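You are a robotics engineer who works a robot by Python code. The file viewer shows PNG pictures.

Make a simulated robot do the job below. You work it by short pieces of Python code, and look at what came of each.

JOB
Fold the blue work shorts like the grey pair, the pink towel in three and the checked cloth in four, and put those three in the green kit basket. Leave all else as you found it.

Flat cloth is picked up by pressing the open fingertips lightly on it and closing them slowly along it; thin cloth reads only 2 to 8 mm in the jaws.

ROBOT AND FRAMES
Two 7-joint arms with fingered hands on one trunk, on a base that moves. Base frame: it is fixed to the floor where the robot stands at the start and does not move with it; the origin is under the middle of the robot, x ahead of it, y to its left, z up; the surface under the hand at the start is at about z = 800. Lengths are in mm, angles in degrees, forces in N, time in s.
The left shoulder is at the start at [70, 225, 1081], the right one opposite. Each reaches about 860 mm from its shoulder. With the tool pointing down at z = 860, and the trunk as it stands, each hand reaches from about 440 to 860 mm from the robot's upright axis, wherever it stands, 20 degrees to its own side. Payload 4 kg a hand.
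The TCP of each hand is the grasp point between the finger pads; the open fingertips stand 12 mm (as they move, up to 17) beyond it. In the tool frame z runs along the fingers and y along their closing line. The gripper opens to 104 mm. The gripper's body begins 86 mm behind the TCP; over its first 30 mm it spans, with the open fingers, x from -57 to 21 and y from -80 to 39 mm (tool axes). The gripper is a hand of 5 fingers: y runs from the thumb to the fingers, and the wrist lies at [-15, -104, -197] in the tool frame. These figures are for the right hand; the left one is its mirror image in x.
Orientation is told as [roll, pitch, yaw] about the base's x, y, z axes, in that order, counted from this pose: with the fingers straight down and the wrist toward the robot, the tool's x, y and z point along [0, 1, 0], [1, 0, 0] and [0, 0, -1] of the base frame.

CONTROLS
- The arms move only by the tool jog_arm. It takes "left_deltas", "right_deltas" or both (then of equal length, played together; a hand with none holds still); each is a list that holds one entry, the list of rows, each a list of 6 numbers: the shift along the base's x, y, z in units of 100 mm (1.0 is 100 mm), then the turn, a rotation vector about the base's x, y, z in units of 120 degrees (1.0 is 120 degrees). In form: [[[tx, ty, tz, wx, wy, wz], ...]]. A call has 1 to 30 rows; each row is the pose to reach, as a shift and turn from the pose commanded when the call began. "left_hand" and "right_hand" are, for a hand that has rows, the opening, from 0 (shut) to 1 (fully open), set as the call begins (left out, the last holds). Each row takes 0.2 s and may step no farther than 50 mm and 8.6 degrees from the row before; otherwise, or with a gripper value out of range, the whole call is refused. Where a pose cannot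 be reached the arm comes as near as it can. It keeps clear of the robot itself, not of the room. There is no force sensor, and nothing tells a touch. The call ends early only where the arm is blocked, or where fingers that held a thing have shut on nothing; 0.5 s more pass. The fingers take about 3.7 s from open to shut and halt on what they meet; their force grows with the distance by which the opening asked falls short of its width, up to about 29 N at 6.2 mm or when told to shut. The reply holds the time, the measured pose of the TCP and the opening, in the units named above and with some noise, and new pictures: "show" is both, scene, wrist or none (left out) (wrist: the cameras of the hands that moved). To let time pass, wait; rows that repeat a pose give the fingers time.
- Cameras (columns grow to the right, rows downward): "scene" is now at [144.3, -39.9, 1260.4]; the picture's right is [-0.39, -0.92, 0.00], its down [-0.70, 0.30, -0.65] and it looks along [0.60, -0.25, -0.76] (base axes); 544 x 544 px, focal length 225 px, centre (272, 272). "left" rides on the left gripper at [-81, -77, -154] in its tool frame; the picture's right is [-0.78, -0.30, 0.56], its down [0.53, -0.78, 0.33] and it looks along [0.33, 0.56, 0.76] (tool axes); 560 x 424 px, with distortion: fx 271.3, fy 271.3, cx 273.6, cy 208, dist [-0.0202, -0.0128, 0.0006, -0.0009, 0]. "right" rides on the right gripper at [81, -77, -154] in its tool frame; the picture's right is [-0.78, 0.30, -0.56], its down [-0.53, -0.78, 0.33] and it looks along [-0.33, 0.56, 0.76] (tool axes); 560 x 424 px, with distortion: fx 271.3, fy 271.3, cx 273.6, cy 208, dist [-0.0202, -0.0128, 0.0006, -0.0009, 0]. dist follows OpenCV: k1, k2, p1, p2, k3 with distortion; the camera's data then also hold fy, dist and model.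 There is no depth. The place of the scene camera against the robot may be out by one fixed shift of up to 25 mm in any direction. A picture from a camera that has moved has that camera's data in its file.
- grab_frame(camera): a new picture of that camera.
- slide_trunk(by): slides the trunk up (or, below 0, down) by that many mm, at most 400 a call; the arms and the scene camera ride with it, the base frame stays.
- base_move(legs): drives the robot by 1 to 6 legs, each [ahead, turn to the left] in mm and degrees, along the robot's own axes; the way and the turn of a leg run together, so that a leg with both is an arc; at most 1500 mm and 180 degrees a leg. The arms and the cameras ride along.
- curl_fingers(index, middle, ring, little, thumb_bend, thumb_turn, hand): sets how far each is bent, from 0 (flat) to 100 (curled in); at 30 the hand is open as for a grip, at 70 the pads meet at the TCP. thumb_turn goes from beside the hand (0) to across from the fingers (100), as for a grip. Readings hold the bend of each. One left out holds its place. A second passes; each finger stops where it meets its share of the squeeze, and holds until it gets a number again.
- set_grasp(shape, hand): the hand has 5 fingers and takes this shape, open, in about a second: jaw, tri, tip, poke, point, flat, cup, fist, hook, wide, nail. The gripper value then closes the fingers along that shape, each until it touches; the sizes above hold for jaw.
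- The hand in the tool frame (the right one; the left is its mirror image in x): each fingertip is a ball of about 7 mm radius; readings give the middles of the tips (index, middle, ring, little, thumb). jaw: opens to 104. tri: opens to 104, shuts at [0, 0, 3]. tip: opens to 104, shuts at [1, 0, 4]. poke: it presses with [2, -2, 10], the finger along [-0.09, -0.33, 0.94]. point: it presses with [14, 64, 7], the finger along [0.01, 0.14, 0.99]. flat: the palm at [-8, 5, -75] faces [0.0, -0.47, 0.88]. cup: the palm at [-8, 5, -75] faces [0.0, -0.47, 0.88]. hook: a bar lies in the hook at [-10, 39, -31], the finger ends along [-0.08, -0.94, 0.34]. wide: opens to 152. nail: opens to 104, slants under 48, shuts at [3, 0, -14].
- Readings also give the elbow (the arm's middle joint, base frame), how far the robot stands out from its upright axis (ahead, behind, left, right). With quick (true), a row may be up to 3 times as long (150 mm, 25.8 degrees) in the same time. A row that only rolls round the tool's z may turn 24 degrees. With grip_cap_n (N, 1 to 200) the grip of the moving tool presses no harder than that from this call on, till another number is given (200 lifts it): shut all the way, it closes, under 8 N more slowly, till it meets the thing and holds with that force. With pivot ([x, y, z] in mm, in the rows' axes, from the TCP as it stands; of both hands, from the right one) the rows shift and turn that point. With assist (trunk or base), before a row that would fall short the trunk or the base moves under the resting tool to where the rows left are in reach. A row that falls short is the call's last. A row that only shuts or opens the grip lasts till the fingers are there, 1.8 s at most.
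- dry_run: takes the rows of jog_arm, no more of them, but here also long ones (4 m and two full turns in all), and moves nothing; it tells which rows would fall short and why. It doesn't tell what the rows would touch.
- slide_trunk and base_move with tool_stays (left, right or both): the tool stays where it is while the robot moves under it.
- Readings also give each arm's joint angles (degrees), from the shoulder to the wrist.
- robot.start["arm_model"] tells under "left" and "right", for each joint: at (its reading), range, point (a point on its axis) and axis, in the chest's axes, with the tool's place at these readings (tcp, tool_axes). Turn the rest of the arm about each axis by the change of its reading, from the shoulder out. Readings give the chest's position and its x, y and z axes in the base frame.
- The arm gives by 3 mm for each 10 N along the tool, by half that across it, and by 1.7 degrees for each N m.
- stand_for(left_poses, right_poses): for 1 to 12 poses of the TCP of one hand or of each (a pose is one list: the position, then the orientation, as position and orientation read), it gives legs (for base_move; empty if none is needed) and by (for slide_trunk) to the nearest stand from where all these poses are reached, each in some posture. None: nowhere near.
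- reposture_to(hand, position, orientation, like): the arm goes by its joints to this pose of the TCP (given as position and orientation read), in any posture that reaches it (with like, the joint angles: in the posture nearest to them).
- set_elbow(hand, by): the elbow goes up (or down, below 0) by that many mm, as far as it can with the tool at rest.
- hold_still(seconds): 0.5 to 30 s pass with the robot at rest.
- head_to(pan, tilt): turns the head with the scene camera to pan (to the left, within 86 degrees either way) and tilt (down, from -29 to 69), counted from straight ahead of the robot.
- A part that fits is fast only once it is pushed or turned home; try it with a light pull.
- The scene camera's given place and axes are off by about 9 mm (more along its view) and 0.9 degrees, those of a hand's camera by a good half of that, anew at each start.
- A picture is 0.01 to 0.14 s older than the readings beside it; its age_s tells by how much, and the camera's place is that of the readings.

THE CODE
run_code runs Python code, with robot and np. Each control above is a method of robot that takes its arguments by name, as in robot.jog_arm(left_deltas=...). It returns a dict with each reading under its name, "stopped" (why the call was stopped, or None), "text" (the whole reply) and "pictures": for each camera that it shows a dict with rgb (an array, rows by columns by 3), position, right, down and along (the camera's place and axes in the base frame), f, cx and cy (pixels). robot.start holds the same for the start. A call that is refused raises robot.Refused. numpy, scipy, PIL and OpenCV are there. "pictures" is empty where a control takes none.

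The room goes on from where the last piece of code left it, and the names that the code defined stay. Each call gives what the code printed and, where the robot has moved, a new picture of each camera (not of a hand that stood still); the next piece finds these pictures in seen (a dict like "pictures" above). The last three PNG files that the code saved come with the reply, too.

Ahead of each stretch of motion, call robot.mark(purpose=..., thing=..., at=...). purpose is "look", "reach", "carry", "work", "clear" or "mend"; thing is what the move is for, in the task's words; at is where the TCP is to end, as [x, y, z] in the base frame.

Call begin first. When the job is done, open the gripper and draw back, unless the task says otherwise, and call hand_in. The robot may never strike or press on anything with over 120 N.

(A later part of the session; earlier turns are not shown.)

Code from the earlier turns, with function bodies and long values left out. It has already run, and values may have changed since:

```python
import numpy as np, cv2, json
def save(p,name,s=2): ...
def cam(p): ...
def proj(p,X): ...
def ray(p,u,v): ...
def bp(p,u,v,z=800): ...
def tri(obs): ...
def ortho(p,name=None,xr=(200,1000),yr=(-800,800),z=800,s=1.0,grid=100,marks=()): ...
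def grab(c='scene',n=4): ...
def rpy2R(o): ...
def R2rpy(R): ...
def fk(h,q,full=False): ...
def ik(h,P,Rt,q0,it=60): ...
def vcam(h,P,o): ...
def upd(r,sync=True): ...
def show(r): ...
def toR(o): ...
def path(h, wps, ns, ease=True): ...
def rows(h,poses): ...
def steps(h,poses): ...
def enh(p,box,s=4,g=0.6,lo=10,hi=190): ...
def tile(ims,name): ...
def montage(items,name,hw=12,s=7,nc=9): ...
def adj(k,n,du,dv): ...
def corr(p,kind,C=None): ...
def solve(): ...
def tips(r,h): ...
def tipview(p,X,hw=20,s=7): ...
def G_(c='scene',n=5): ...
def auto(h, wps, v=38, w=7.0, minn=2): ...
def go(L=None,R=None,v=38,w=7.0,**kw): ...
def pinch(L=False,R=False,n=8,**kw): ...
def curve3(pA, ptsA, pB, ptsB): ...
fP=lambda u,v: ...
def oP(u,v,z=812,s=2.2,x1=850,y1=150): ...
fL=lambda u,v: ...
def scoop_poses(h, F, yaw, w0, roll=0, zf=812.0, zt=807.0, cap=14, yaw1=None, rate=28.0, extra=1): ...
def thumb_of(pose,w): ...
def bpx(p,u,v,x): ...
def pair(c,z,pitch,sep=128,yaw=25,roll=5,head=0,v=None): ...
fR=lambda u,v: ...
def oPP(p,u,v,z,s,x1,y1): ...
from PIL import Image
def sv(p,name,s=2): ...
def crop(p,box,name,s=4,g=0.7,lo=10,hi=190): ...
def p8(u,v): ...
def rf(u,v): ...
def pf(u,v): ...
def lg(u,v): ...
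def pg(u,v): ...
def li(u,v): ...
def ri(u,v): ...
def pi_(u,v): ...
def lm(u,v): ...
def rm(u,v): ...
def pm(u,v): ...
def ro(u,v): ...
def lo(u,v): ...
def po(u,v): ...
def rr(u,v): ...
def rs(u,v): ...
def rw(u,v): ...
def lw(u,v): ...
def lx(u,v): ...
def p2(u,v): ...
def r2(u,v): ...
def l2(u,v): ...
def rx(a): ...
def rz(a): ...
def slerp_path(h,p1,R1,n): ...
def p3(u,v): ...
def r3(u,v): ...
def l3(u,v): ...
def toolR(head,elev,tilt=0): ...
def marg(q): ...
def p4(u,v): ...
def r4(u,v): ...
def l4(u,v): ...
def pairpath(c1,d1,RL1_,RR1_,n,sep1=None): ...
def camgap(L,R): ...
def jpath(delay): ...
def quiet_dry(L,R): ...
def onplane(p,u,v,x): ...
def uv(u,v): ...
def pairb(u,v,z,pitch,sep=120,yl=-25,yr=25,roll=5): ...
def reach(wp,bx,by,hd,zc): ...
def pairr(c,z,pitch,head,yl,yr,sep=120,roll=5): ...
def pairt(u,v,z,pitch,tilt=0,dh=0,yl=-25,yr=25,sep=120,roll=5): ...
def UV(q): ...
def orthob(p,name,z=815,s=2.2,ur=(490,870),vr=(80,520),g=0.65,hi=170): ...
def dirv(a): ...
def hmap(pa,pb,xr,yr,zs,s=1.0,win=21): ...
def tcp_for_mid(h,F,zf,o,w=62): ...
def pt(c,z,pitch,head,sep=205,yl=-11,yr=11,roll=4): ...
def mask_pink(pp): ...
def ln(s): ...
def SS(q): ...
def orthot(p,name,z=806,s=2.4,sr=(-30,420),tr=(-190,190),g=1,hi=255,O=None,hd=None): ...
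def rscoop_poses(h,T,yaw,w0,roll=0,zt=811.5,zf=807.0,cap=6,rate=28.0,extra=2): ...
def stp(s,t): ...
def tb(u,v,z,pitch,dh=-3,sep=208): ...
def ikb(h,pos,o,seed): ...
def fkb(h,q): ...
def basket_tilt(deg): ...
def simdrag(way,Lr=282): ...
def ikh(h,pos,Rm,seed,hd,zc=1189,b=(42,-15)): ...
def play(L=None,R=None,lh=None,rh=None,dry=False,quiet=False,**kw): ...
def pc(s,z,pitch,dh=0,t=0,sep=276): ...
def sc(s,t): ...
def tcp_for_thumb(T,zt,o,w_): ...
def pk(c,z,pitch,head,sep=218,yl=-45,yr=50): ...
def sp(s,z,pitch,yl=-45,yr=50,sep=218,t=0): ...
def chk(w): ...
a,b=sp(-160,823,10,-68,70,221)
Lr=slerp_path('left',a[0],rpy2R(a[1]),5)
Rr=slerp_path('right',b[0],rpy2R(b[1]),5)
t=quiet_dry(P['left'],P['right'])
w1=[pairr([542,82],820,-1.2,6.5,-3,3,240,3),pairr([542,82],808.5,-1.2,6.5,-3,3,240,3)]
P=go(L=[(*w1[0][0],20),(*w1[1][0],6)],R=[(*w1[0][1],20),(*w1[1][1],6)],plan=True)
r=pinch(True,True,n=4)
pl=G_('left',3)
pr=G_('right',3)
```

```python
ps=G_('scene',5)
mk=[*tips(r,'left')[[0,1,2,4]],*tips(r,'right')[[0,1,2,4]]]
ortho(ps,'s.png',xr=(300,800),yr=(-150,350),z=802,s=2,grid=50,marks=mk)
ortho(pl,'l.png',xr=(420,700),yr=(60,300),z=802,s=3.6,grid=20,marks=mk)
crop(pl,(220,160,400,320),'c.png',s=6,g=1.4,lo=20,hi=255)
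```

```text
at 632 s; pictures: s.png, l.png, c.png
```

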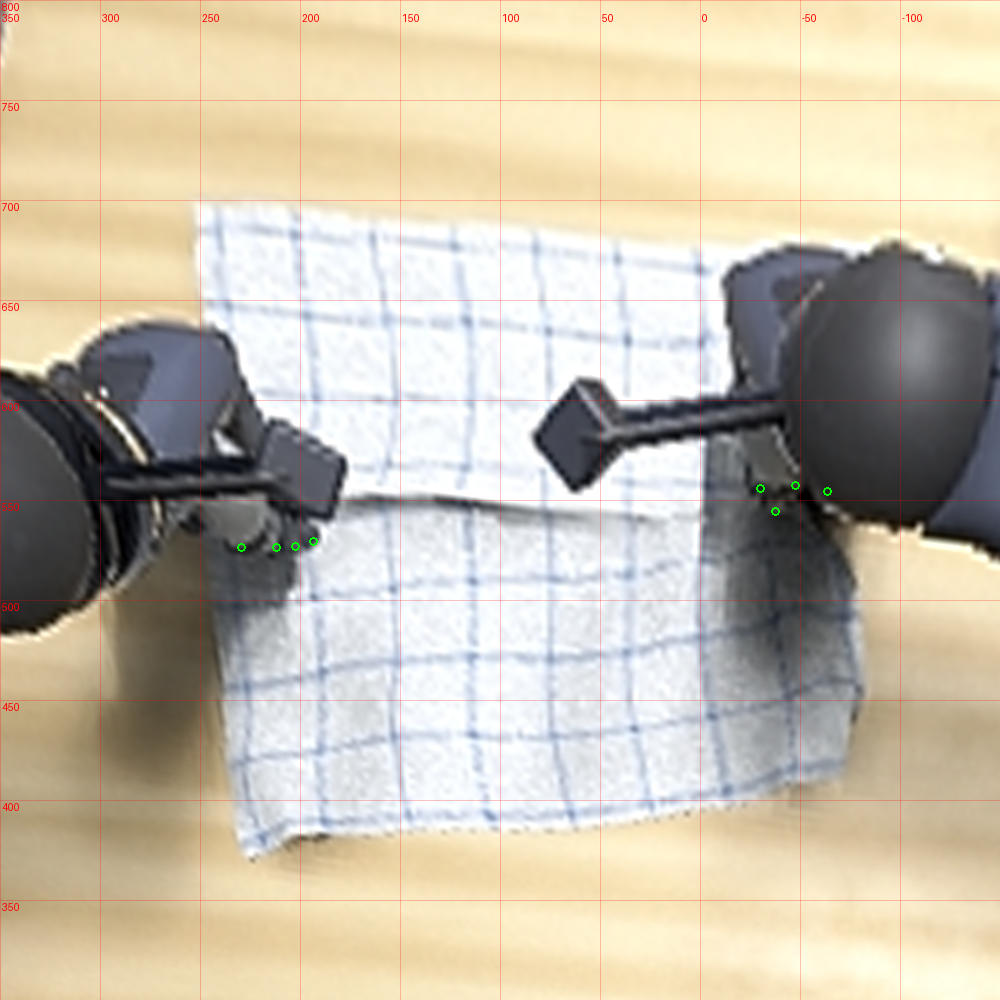

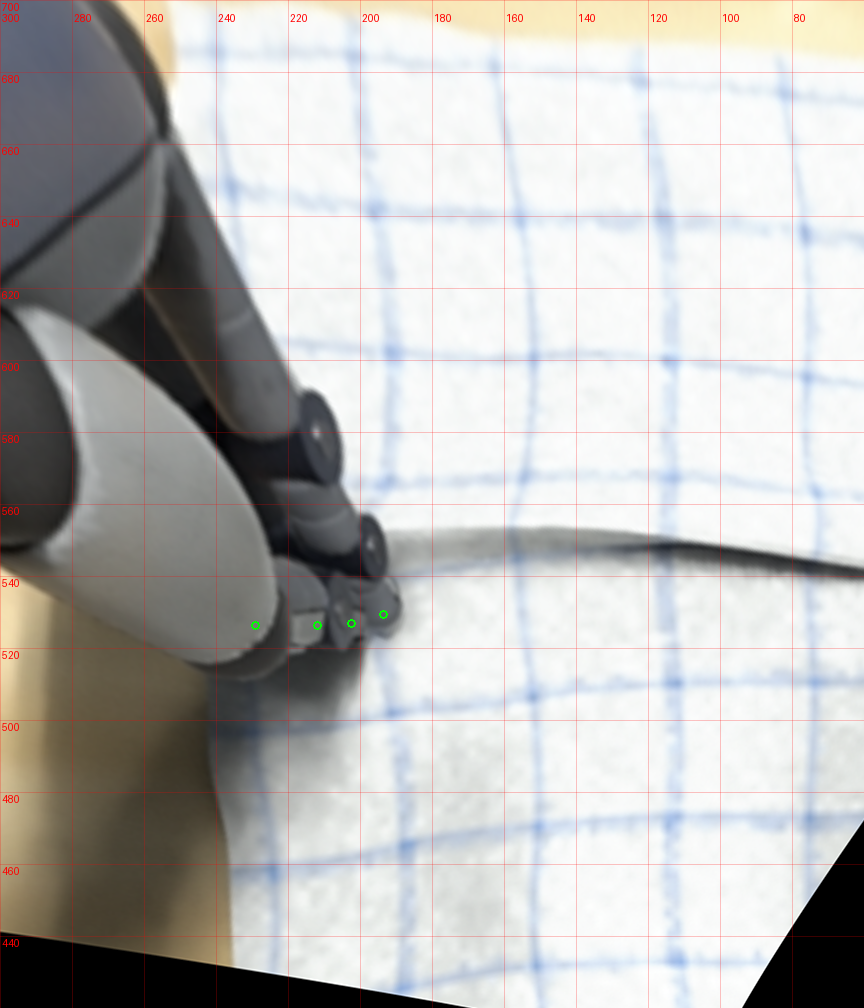

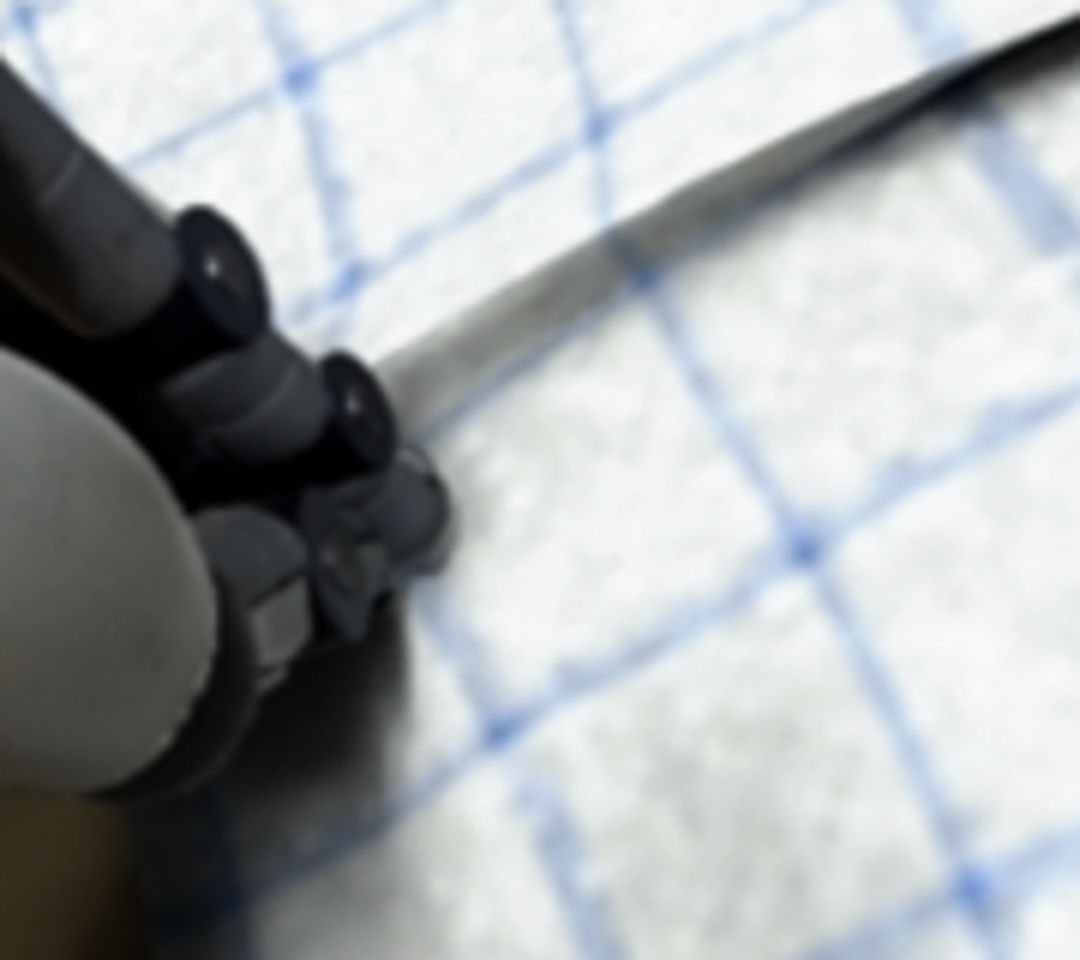

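```python
robot.mark(purpose='mend',thing='checked cloth (left pinch on the ridge)',at=[545,201,809])
o=[-3,-0.8,2]
P=go(L=[([530,201,828],o,7),([540,201,833],o,4),([545,201,828],o,3)],plan=True)
r=play(L=P['left'][:2],quiet=True)
r=play(L=P['left'][2:],lh=0.48)
pl=G_('left',3)
mk=[*tips(r,'left')[[0,1,2,4]]]
ortho(pl,'l.png',xr=(420,700),yr=(60,300),z=802,s=3.6,grid=20,marks=mk)
print(tips(r,'left').round(1))
```

```text
t 635.7 stopped None chest [39.8, -16.6, 1188.7] base [41.4, -18.4, -8.8]
  left [545.5, 201.1, 828.6] [-2.7, -0.9, 2.3] w 50.0 q [70.9, 70.5, -102.6, 123.6, 25.4, -58.7, 89.2] elb [309.0, 477.0, 1143.0]
  right [554.9, -36.7, 811.8] [3.0, -1.5, 9.6] w 0.0 q [60.8, 16.9, -88.6, 97.5, 26.4, -68.5, 71.5] elb [341.0, -369.0, 1032.0]
[[577.3 196.1 825.1]
 [577.3 213.1 824.6]
 [577.6 230.3 827.8]
 [577.1 246.2 839.6]
 [512.4 199.3 825.6]]
at 636 s; pictures: scene, left, l.png
```

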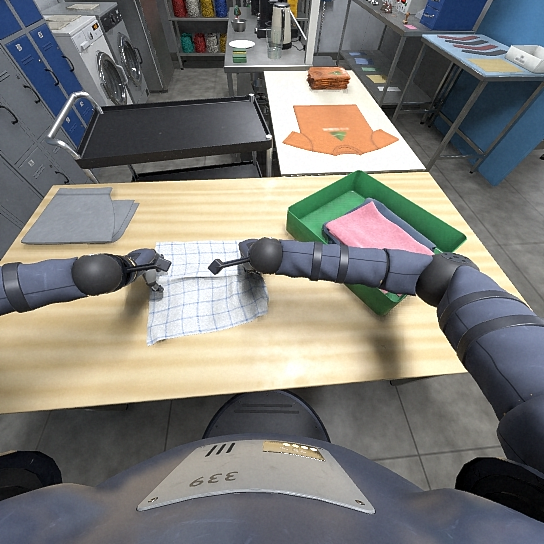

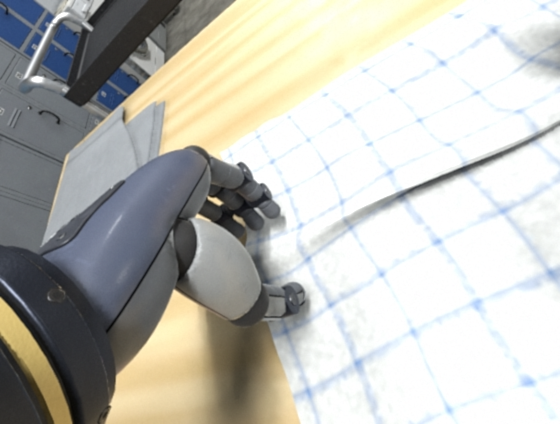

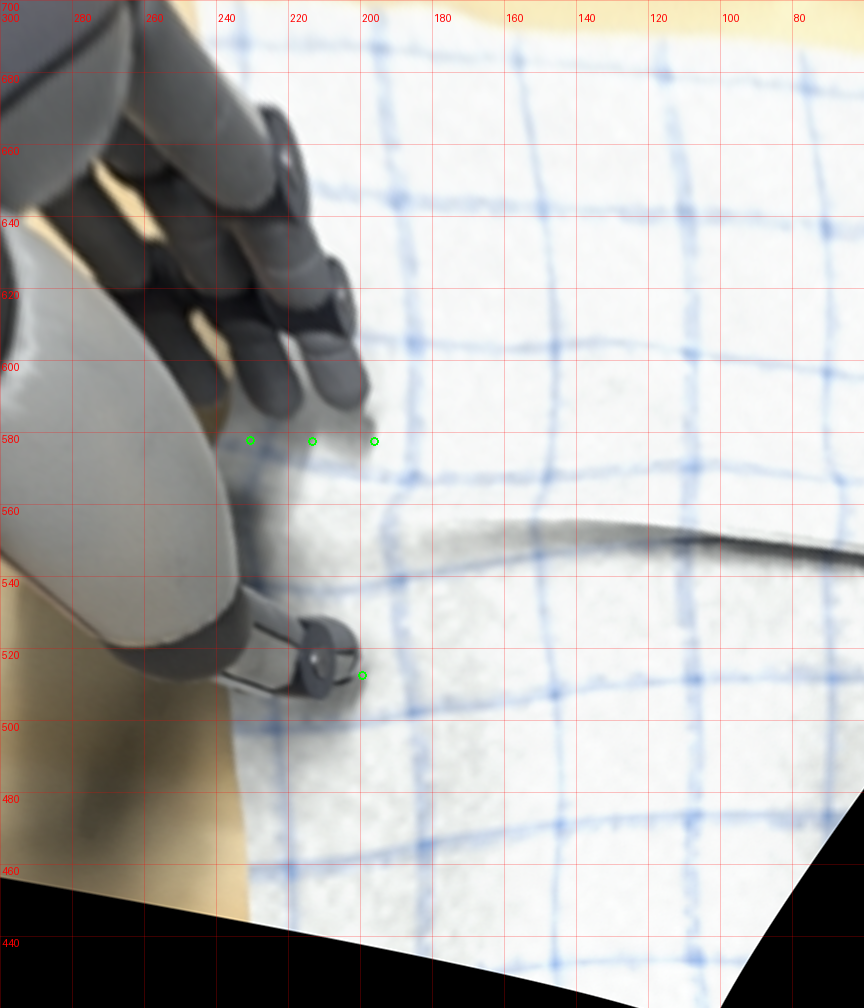

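```python
o=[-3,-0.5,3]
P=go(L=[([548.5,197,817],o,7),([548.5,197,808.5],o,5)],plan=True)
r=play(L=P['left'],quiet=True)
print(r['left_position'],tips(r,'left').round(1)[:,2])
r=pinch(True,False,n=2)
pl=G_('left',3); ps=G_('scene',5)
mk=[*tips(r,'left')[[0,1,2,4]],*tips(r,'right')[[0,1,2,4]]]
ortho(ps,'s.png',xr=(300,800),yr=(-150,350),z=802,s=2,grid=50,marks=mk)
crop(pl,(220,160,400,320),'c.png',s=6,g=1.4,lo=20,hi=255)
```

```text
[549.3, 197.0, 812.3] [808.9 808.3 811.5 823.3 808. ]
t 639.9 stopped None chest [39.1, -17.1, 1189.4] base [41.5, -18.4, -8.8]
  left [549.7, 196.1, 812.9] [-2.8, -1.1, 3.1] w 0.0 q [70.2, 68.0, -104.5, 121.2, 22.9, -58.2, 92.5] elb [320.0, 470.0, 1137.0]
  right [554.6, -36.9, 811.9] [3.0, -1.6, 9.6] w 0.0 q [60.7, 16.9, -88.6, 97.4, 26.3, -68.4, 71.6] elb [341.0, -369.0, 1033.0]
left [[-7.0, 0.4, 4.7], [11.3, 0.9, 4.0], [27.7, -0.3, -0.6], [42.1, 1.7, -12.6], [-0.1, -10.1, 3.0]]
at 640 s; pictures: scene, left, s.png, c.png
```

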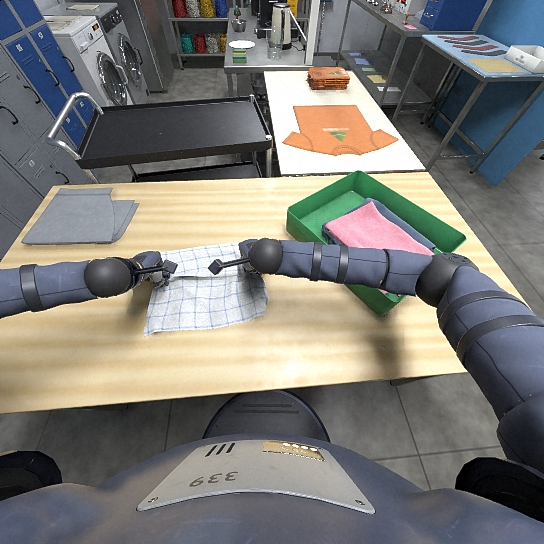

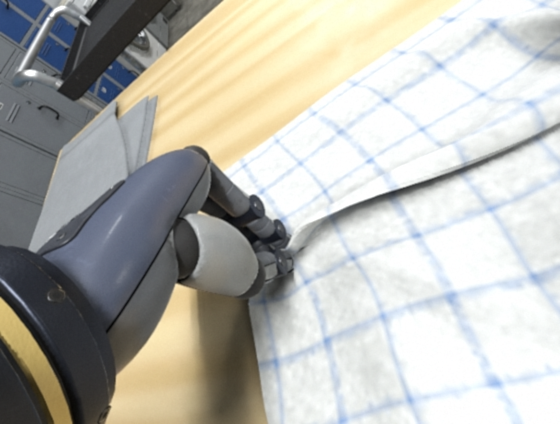

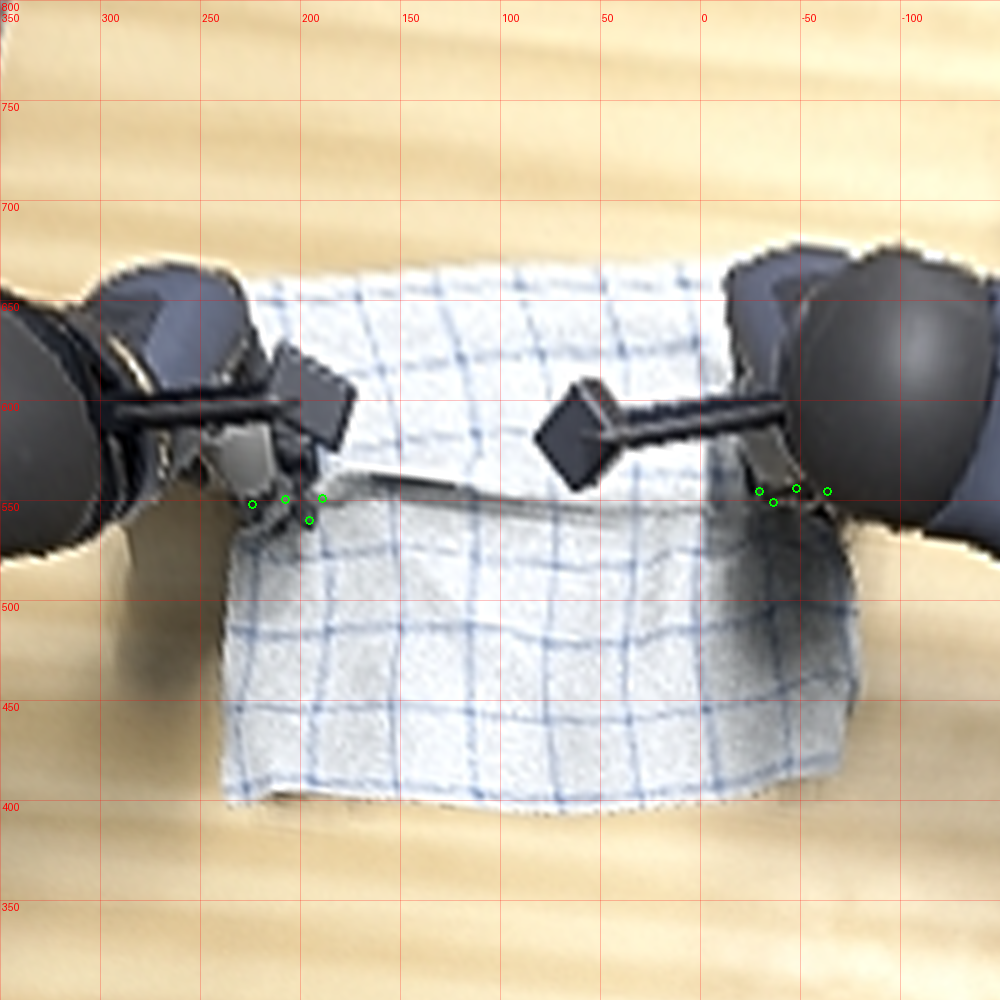

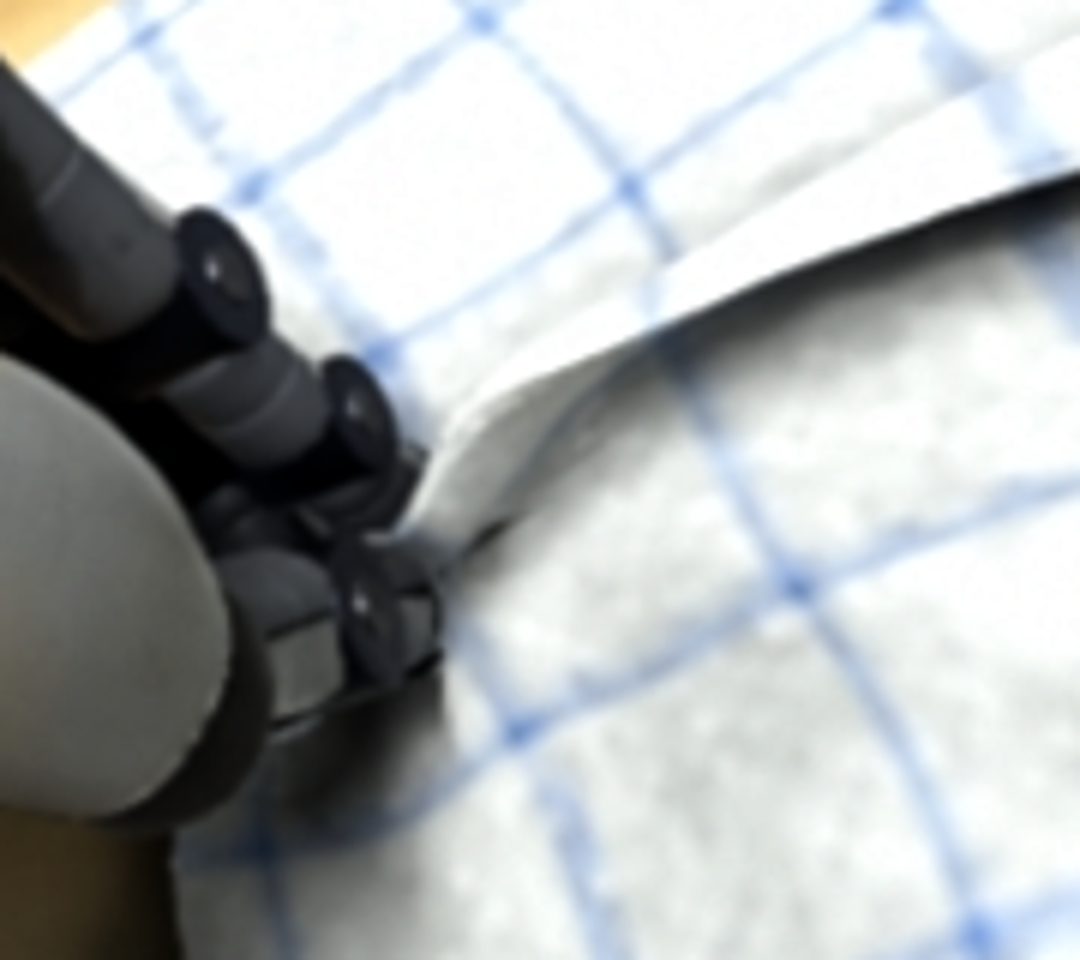

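```python
H1=25.0; C1=np.array([575,45.]); d1=dirv(H1)[:2]
def sq(s,z,pitch,t=0,sep=233): 
    c=C1+s*d1+t*np.array([-d1[1],d1[0]]); return pairr(c,z,pitch,H1,-4,5,sep,3)
w1=[pairr([552,80],900,-4,1.5,-1,6,233,3),pairr([562,80],985,-12,4,-3,5,233,3),sq(112,1000,-22)]
w2=[sq(100,965,-24),sq(42,932,-27),sq(-25,872,-30),sq(-70,823,-30)]
chk(w1+w2)
P=go(L=[a for a,b in w1+w2],R=[b for a,b in w1+w2],plan=True,v=24); print(quiet_dry(P['left'],P['right']),camgap(P['left'],P['right']))
P=go(L=[a for a,b in w1],R=[b for a,b in w1],plan=True,v=24)
t=quiet_dry(P['left'],P['right']); print(t)
if 'every row' in t:
    robot.mark(purpose='work',thing='checked cloth (first fold)',at=list(np.round(w1[-1][0][0])))
    r=play(P['left'],P['right'])
    print(r['left_fingertips'][4],r['right_fingertips'][4])
    ps=G_('scene',5); pl=G_('left',3); pr=G_('right',3)
    crop(ps,(60,100,330,340),'s.png',s=4,g=1.1,lo=20,hi=255)
    Image.fromarray(np.hstack([pl['rgb'],pr['rgb']]).astype(np.uint8)).resize((1680,636)).save('w.png')
```

```text
[549. 196. 900.] [  80.   75. -101.  130.   33.  -62.   83.] 0.0 | [555. -36. 900.] [ 67.  17. -84. 106.  31. -79.  73.] 0.1
[554. 196. 985.] [ 88.  79. -96. 137.  36. -68.  81.] 0.3 | [570. -36. 985.] [ 74.  19. -79. 111.  32. -81.  72.] 0.1
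[ 627.  198. 1000.] [ 87.  63. -96. 127.  24. -88.  99.] 0.0 | [ 726.  -13. 1000.] [ 79.  12. -81.  74.  51. -39.  34.] 0.0
[616. 193. 965.] [ 82.  62. -99. 128.  16. -89. 105.] 0.0 | [715. -18. 965.] [ 74.  15. -81.  78.  43. -35.  39.] 0.0
[564. 168. 932.] [  75.   57. -104.  135.    5. -101.  113.] 0.3 | [662. -43. 932.] [ 65.  24. -79.  93.  27. -36.  49.] 0.2
[503. 140. 872.] [  54.   49. -102.  135.  -15. -113.  114.] 0.0 | [602. -71. 872.] [ 50.  32. -76. 103.   9. -33.  55.] 0.0
[462. 121. 823.] [  32.   44.  -91.  130.  -32. -113.  107.] 0.0 | [561. -90. 823.] [ 40.  36. -74. 105.  -1. -29.  58.] 0.1
every row is in reach 98.62342792437278
every row is in reach
t 644.1 stopped None chest [40.6, -16.7, 1188.0] base [41.4, -18.4, -8.8]
  left [627.5, 198.5, 1000.0] [-3.1, -22.2, 21.2] w 0.0 q [85.3, 63.0, -94.1, 127.4, 24.0, -89.0, 98.8] elb [353.0, 451.0, 1173.0]
  right [725.1, -13.9, 999.9] [2.8, -22.2, 29.8] w 0.0 q [77.9, 12.7, -79.5, 75.1, 49.8, -39.8, 34.5] elb [383.0, -352.0, 1123.0]
[-0.1, -10.1, 3.0] [0.9, -5.4, 2.1]
at 644 s; pictures: scene, right, left, s.png, w.png
```

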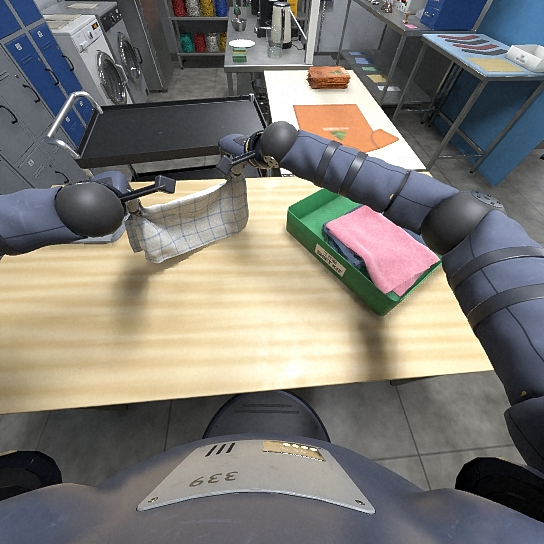

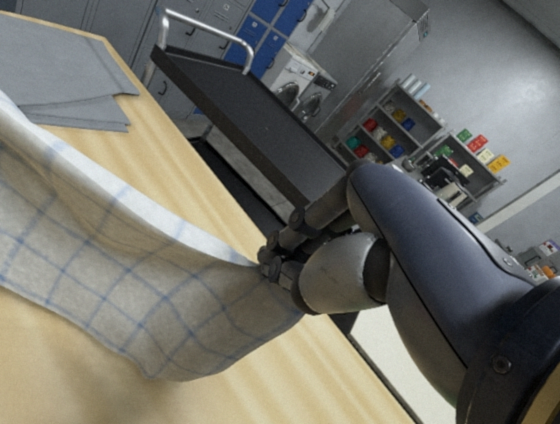

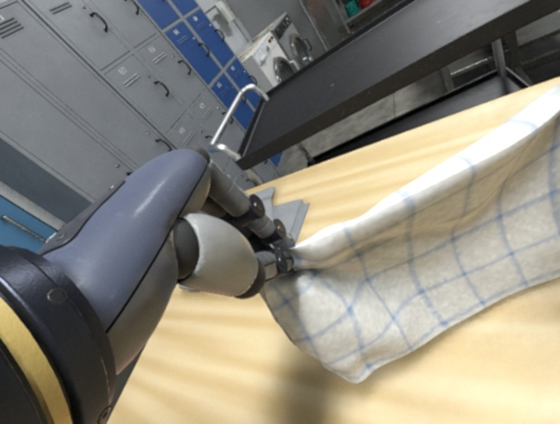

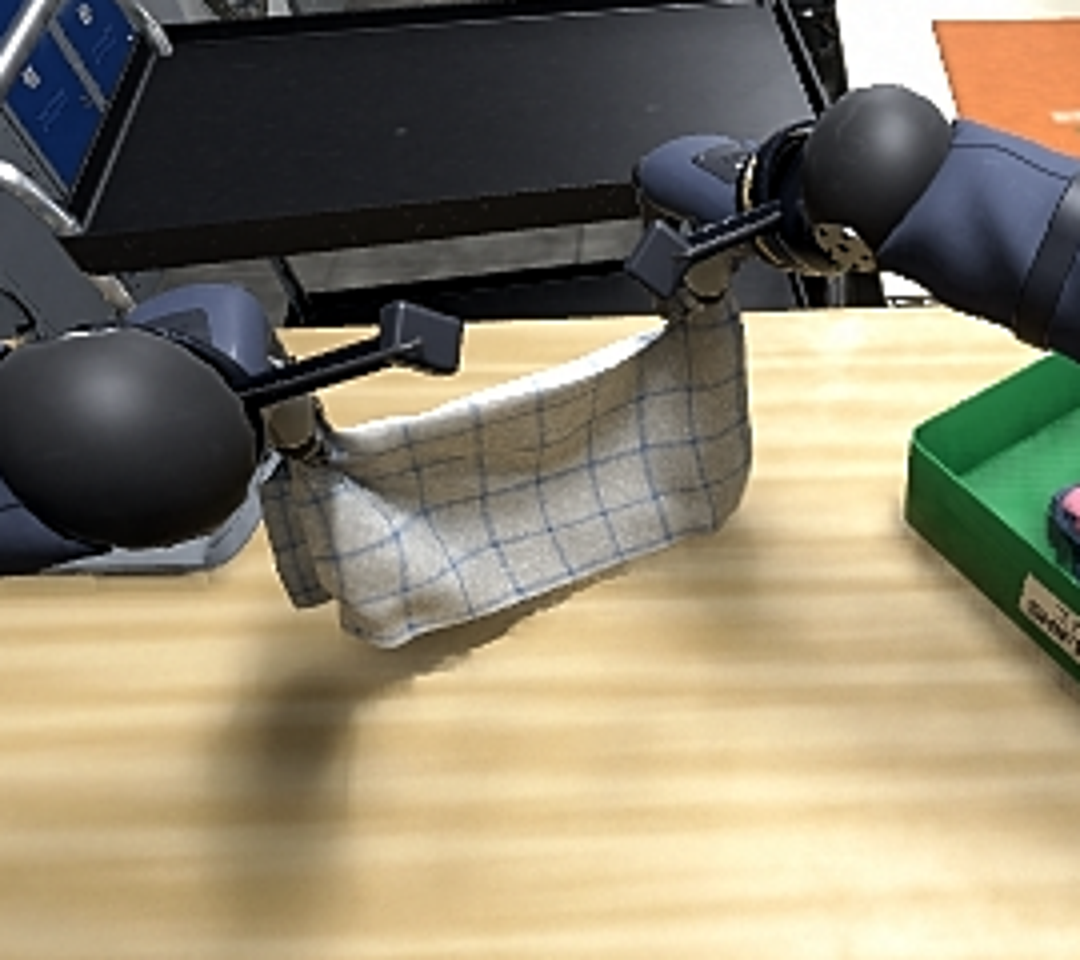

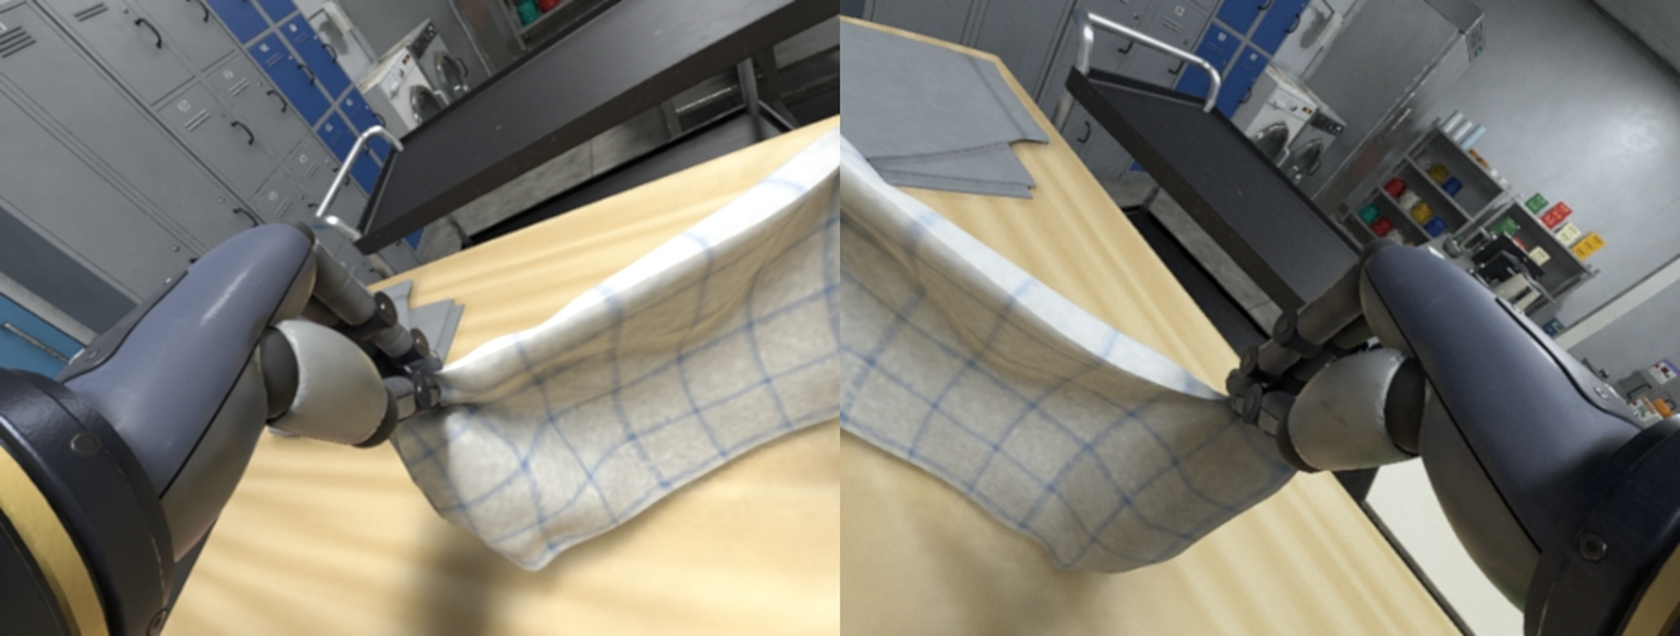

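```python
r=robot.hold_still(seconds=0.5); upd(r,False); print(r['left_fingertips'],r['right_fingertips'])
ps=G_('scene',9); pl=G_('left',7); pr=G_('right',7)
crop(ps,(115,160,265,275),'s.png',s=8,g=1.1,lo=20,hi=255)
crop(pl,(240,220,460,400),'l.png',s=5,g=1.2,lo=20,hi=255)
crop(pr,(100,220,330,400),'r.png',s=5,g=1.0,lo=20,hi=220)
```

```text
[[-7.0, 0.4, 4.7], [10.3, 1.6, 4.0], [27.7, -0.3, -0.6], [42.1, 1.7, -12.6], [-0.1, -10.1, 3.0]] [[6.7, 1.3, 3.7], [-11.0, -0.7, 5.0], [-26.2, -5.0, -1.3], [-42.4, 2.2, -13.7], [0.9, -5.4, 2.1]]
at 646 s; pictures: scene, s.png, l.png, r.png
```

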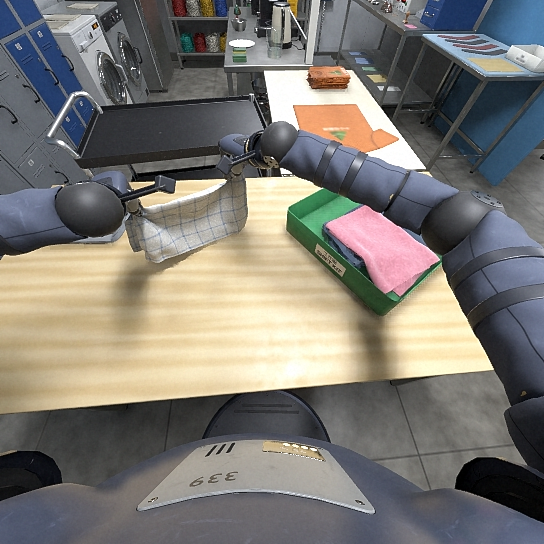

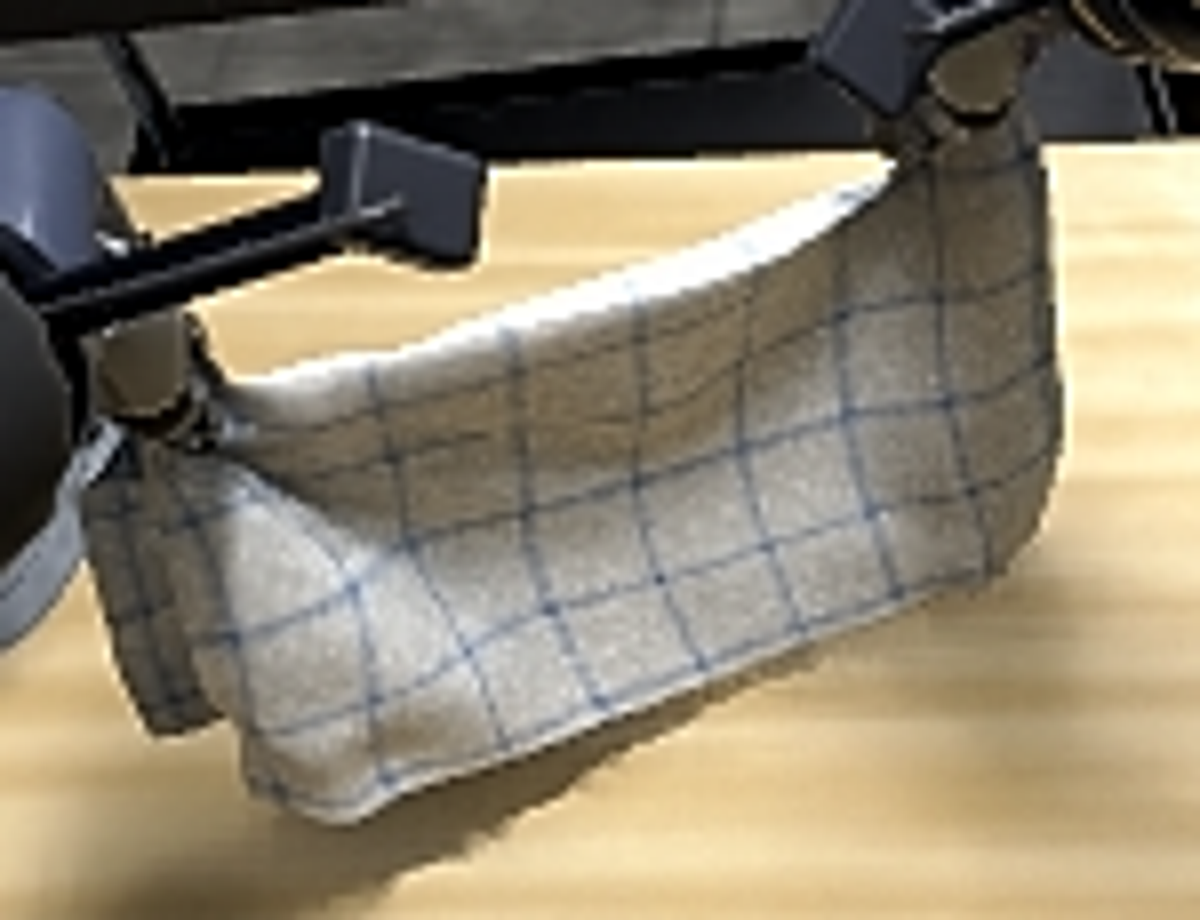

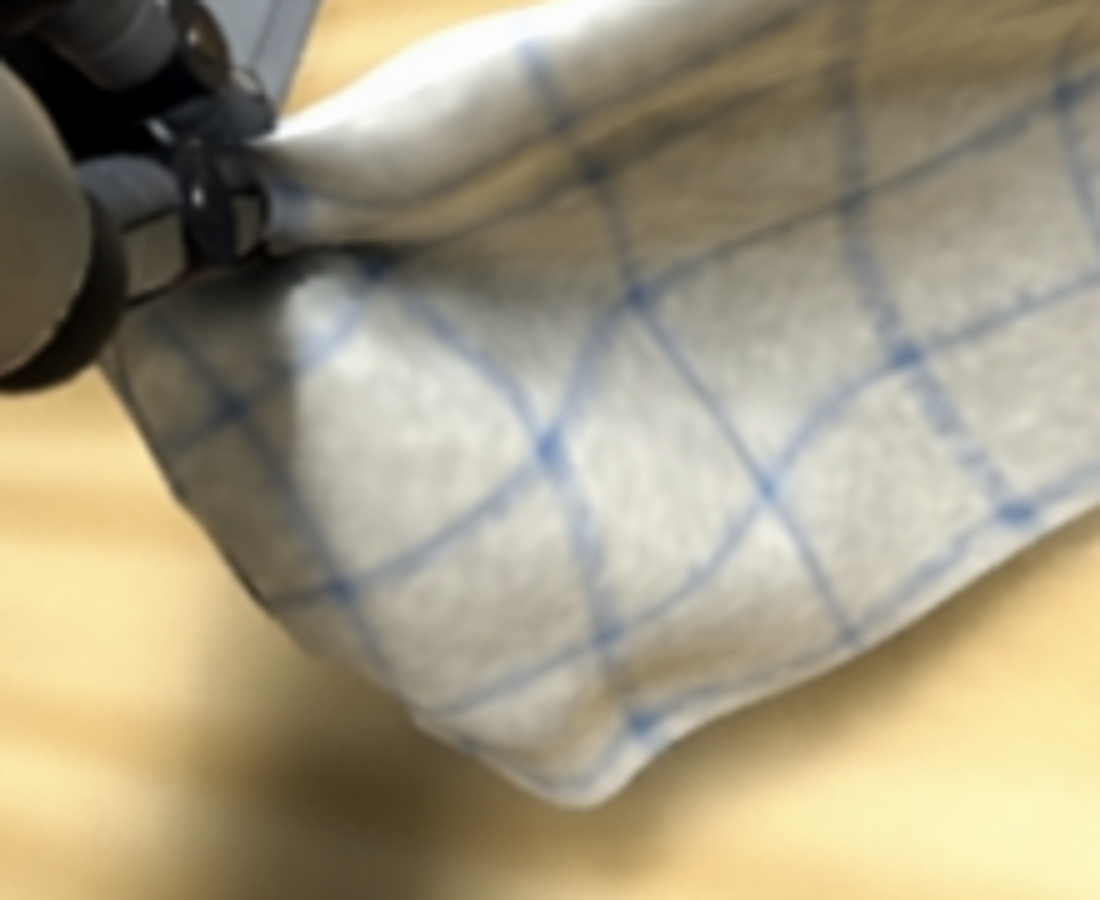

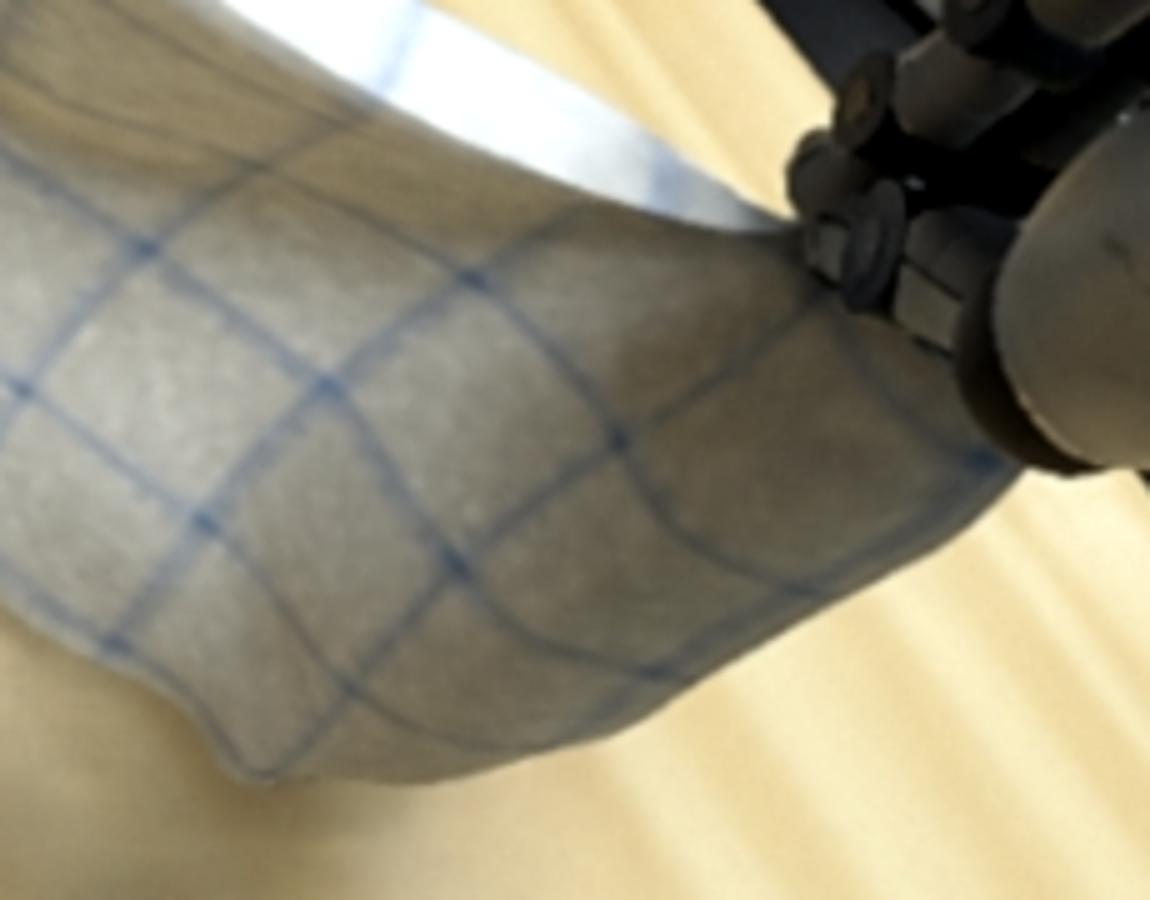

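```python
robot.mark(purpose='mend',thing='checked cloth (shake the tucked corner out)',at=[627,198,1000])
offs=[-26,-4,26,4,-26,-4,26,8,0]
Ls=[];Rs=[]
for o_ in offs:
    a,b=sq(112+o_,1000,-22); Ls.append((np.array(a[0]),rpy2R(a[1]))); Rs.append((np.array(b[0]),rpy2R(b[1])))
t=quiet_dry(Ls,Rs); print(t)
if 'every row' in t:
    r=play(Ls,Rs)
    r=robot.hold_still(seconds=0.8); upd(r,False)
    print(r['left_fingertips'][4],r['right_fingertips'][4])
    ps=G_('scene',3); pl=G_('left',2); pr=G_('right',2)
    crop(ps,(115,160,265,275),'s.png',s=8,g=1.1,lo=20,hi=255)
    crop(pr,(100,220,330,400),'r.png',s=5,g=1.0,lo=20,hi=220)
```

```text
every row is in reach
t 648.2 stopped None chest [40.7, -16.5, 1189.5] base [41.5, -18.4, -8.8]
  left [627.3, 198.8, 1000.1] [-3.2, -22.2, 21.2] w 0.0 q [86.1, 63.0, -95.3, 127.5, 24.0, -88.7, 99.4] elb [353.0, 451.0, 1176.0]
  right [725.3, -13.2, 999.7] [2.8, -22.2, 29.8] w 0.0 q [78.7, 12.8, -81.1, 75.0, 50.1, -38.9, 35.6] elb [384.0, -352.0, 1129.0]
[-0.1, -10.1, 3.0] [0.6, -4.1, 2.0]
at 649 s; pictures: scene, s.png, r.png
```

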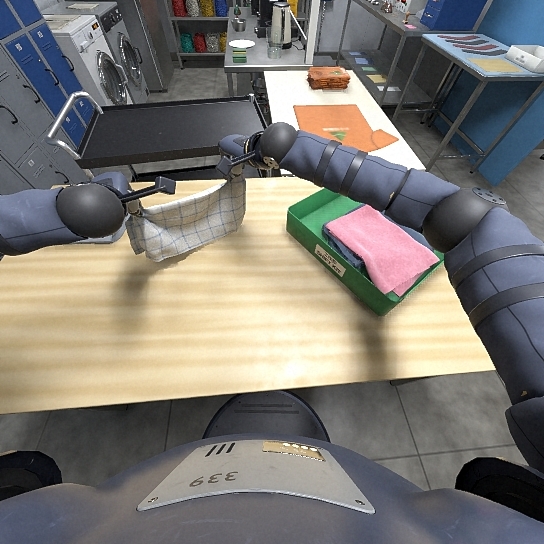

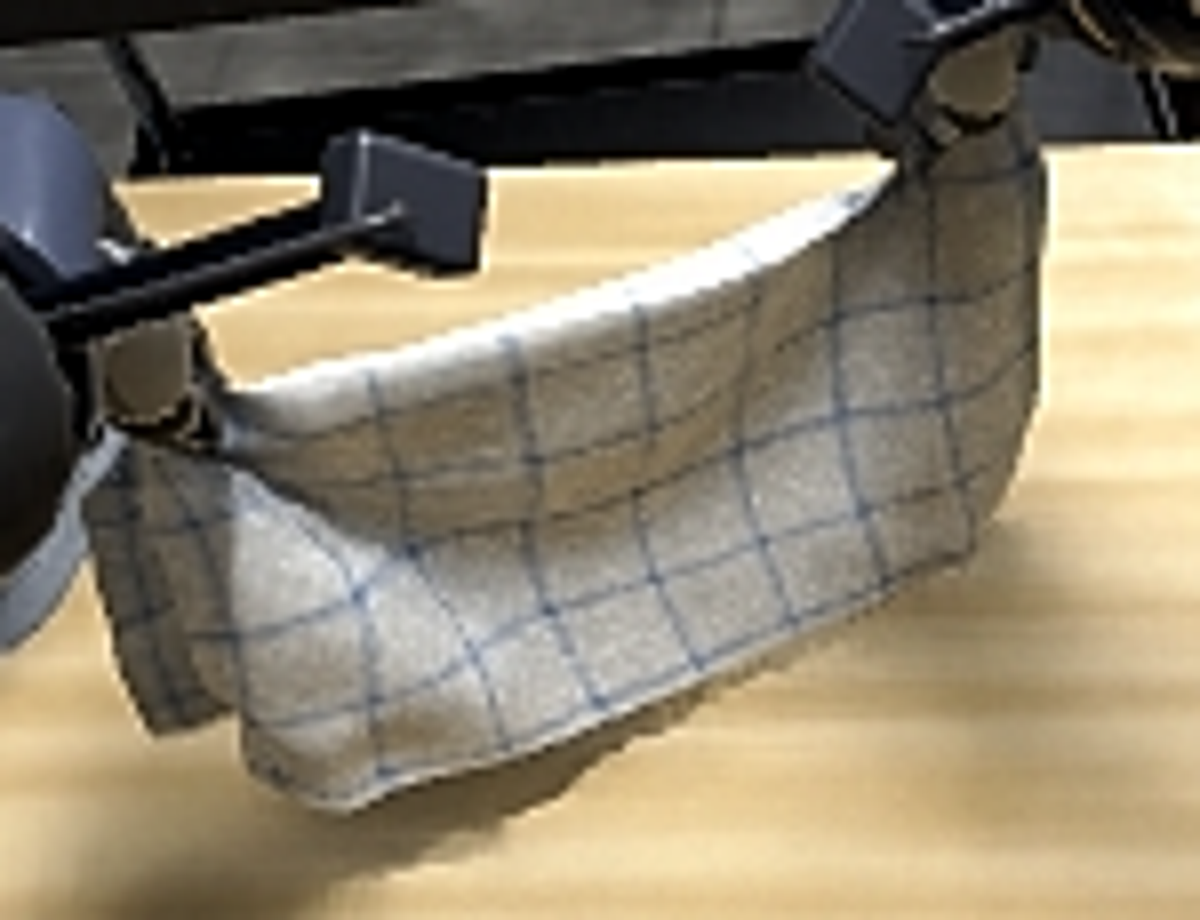

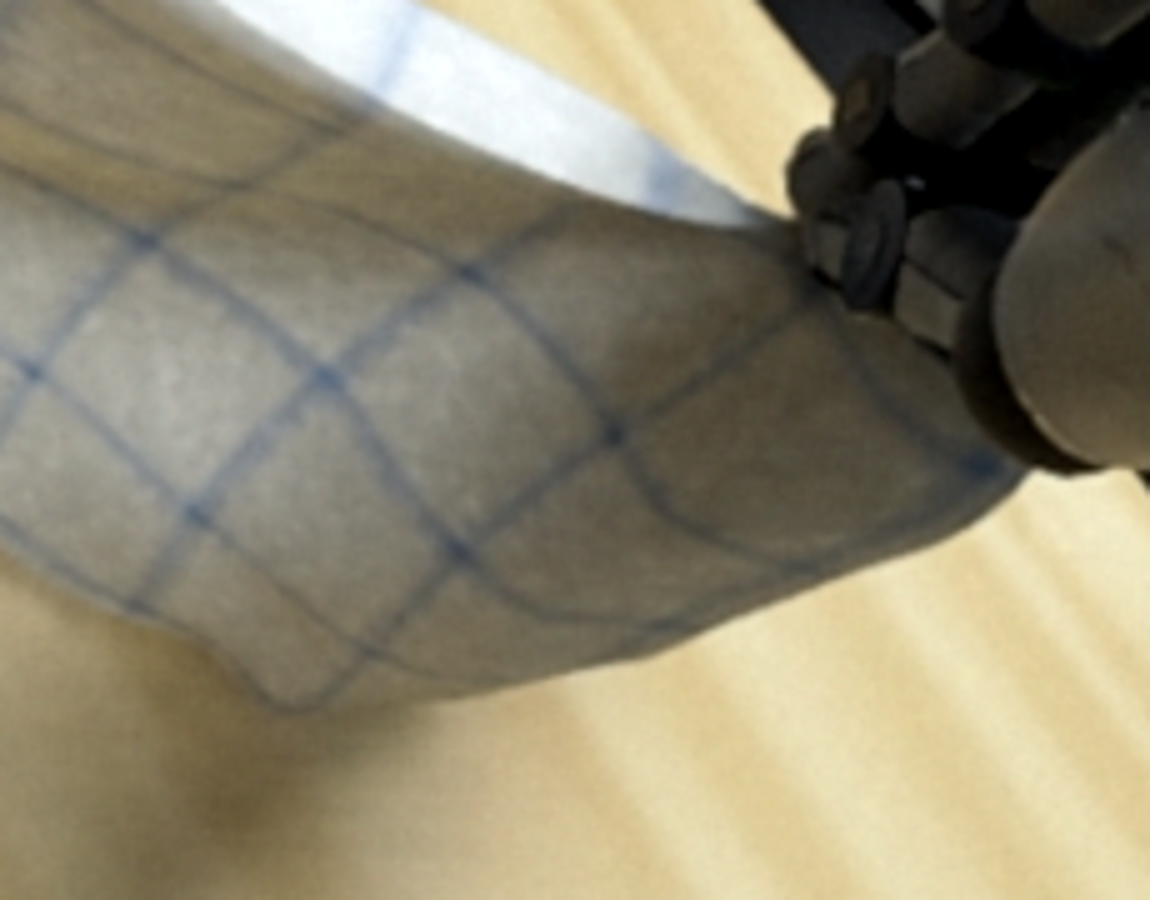

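```python
w2=[sq(104,962,-24),sq(45,932,-27),sq(-25,872,-28),sq(-72,822,-26)]
P=go(L=[a for a,b in w2],R=[b for a,b in w2],plan=True,v=20)
t=quiet_dry(P['left'],P['right']); print(t)
if 'every row' in t:
    robot.mark(purpose='work',thing='checked cloth (first fold, lay down)',at=list(np.round(w2[-1][0][0])))
    r=play(P['left'],P['right'])
    print(r['left_fingertips'][4],r['right_fingertips'][4])
    ps=G_('scene',5); pl=G_('left',3); pr=G_('right',3)
    ortho(ps,'s.png',xr=(350,850),yr=(-200,300),z=803,s=2,grid=50)
    Image.fromarray(np.hstack([pl['rgb'],pr['rgb']]).astype(np.uint8)).resize((1680,636)).save('w.png')
```

```text
every row is in reach
t 655.1 stopped None chest [40.5, -16.9, 1188.5] base [41.5, -18.4, -8.8]
  left [460.2, 120.8, 822.3] [-2.8, -26.2, 21.0] w 0.0 q [43.0, 43.6, -100.5, 132.0, -21.0, -115.3, 114.4] elb [345.0, 379.0, 1001.0]
  right [558.1, -91.9, 821.9] [2.9, -25.8, 29.8] w 0.0 q [42.9, 36.1, -75.6, 106.4, 6.0, -33.7, 54.3] elb [238.0, -456.0, 988.0]
[-0.1, -10.1, 3.0] [1.3, -4.3, 1.1]
at 655 s; pictures: scene, right, left, s.png, w.png
```

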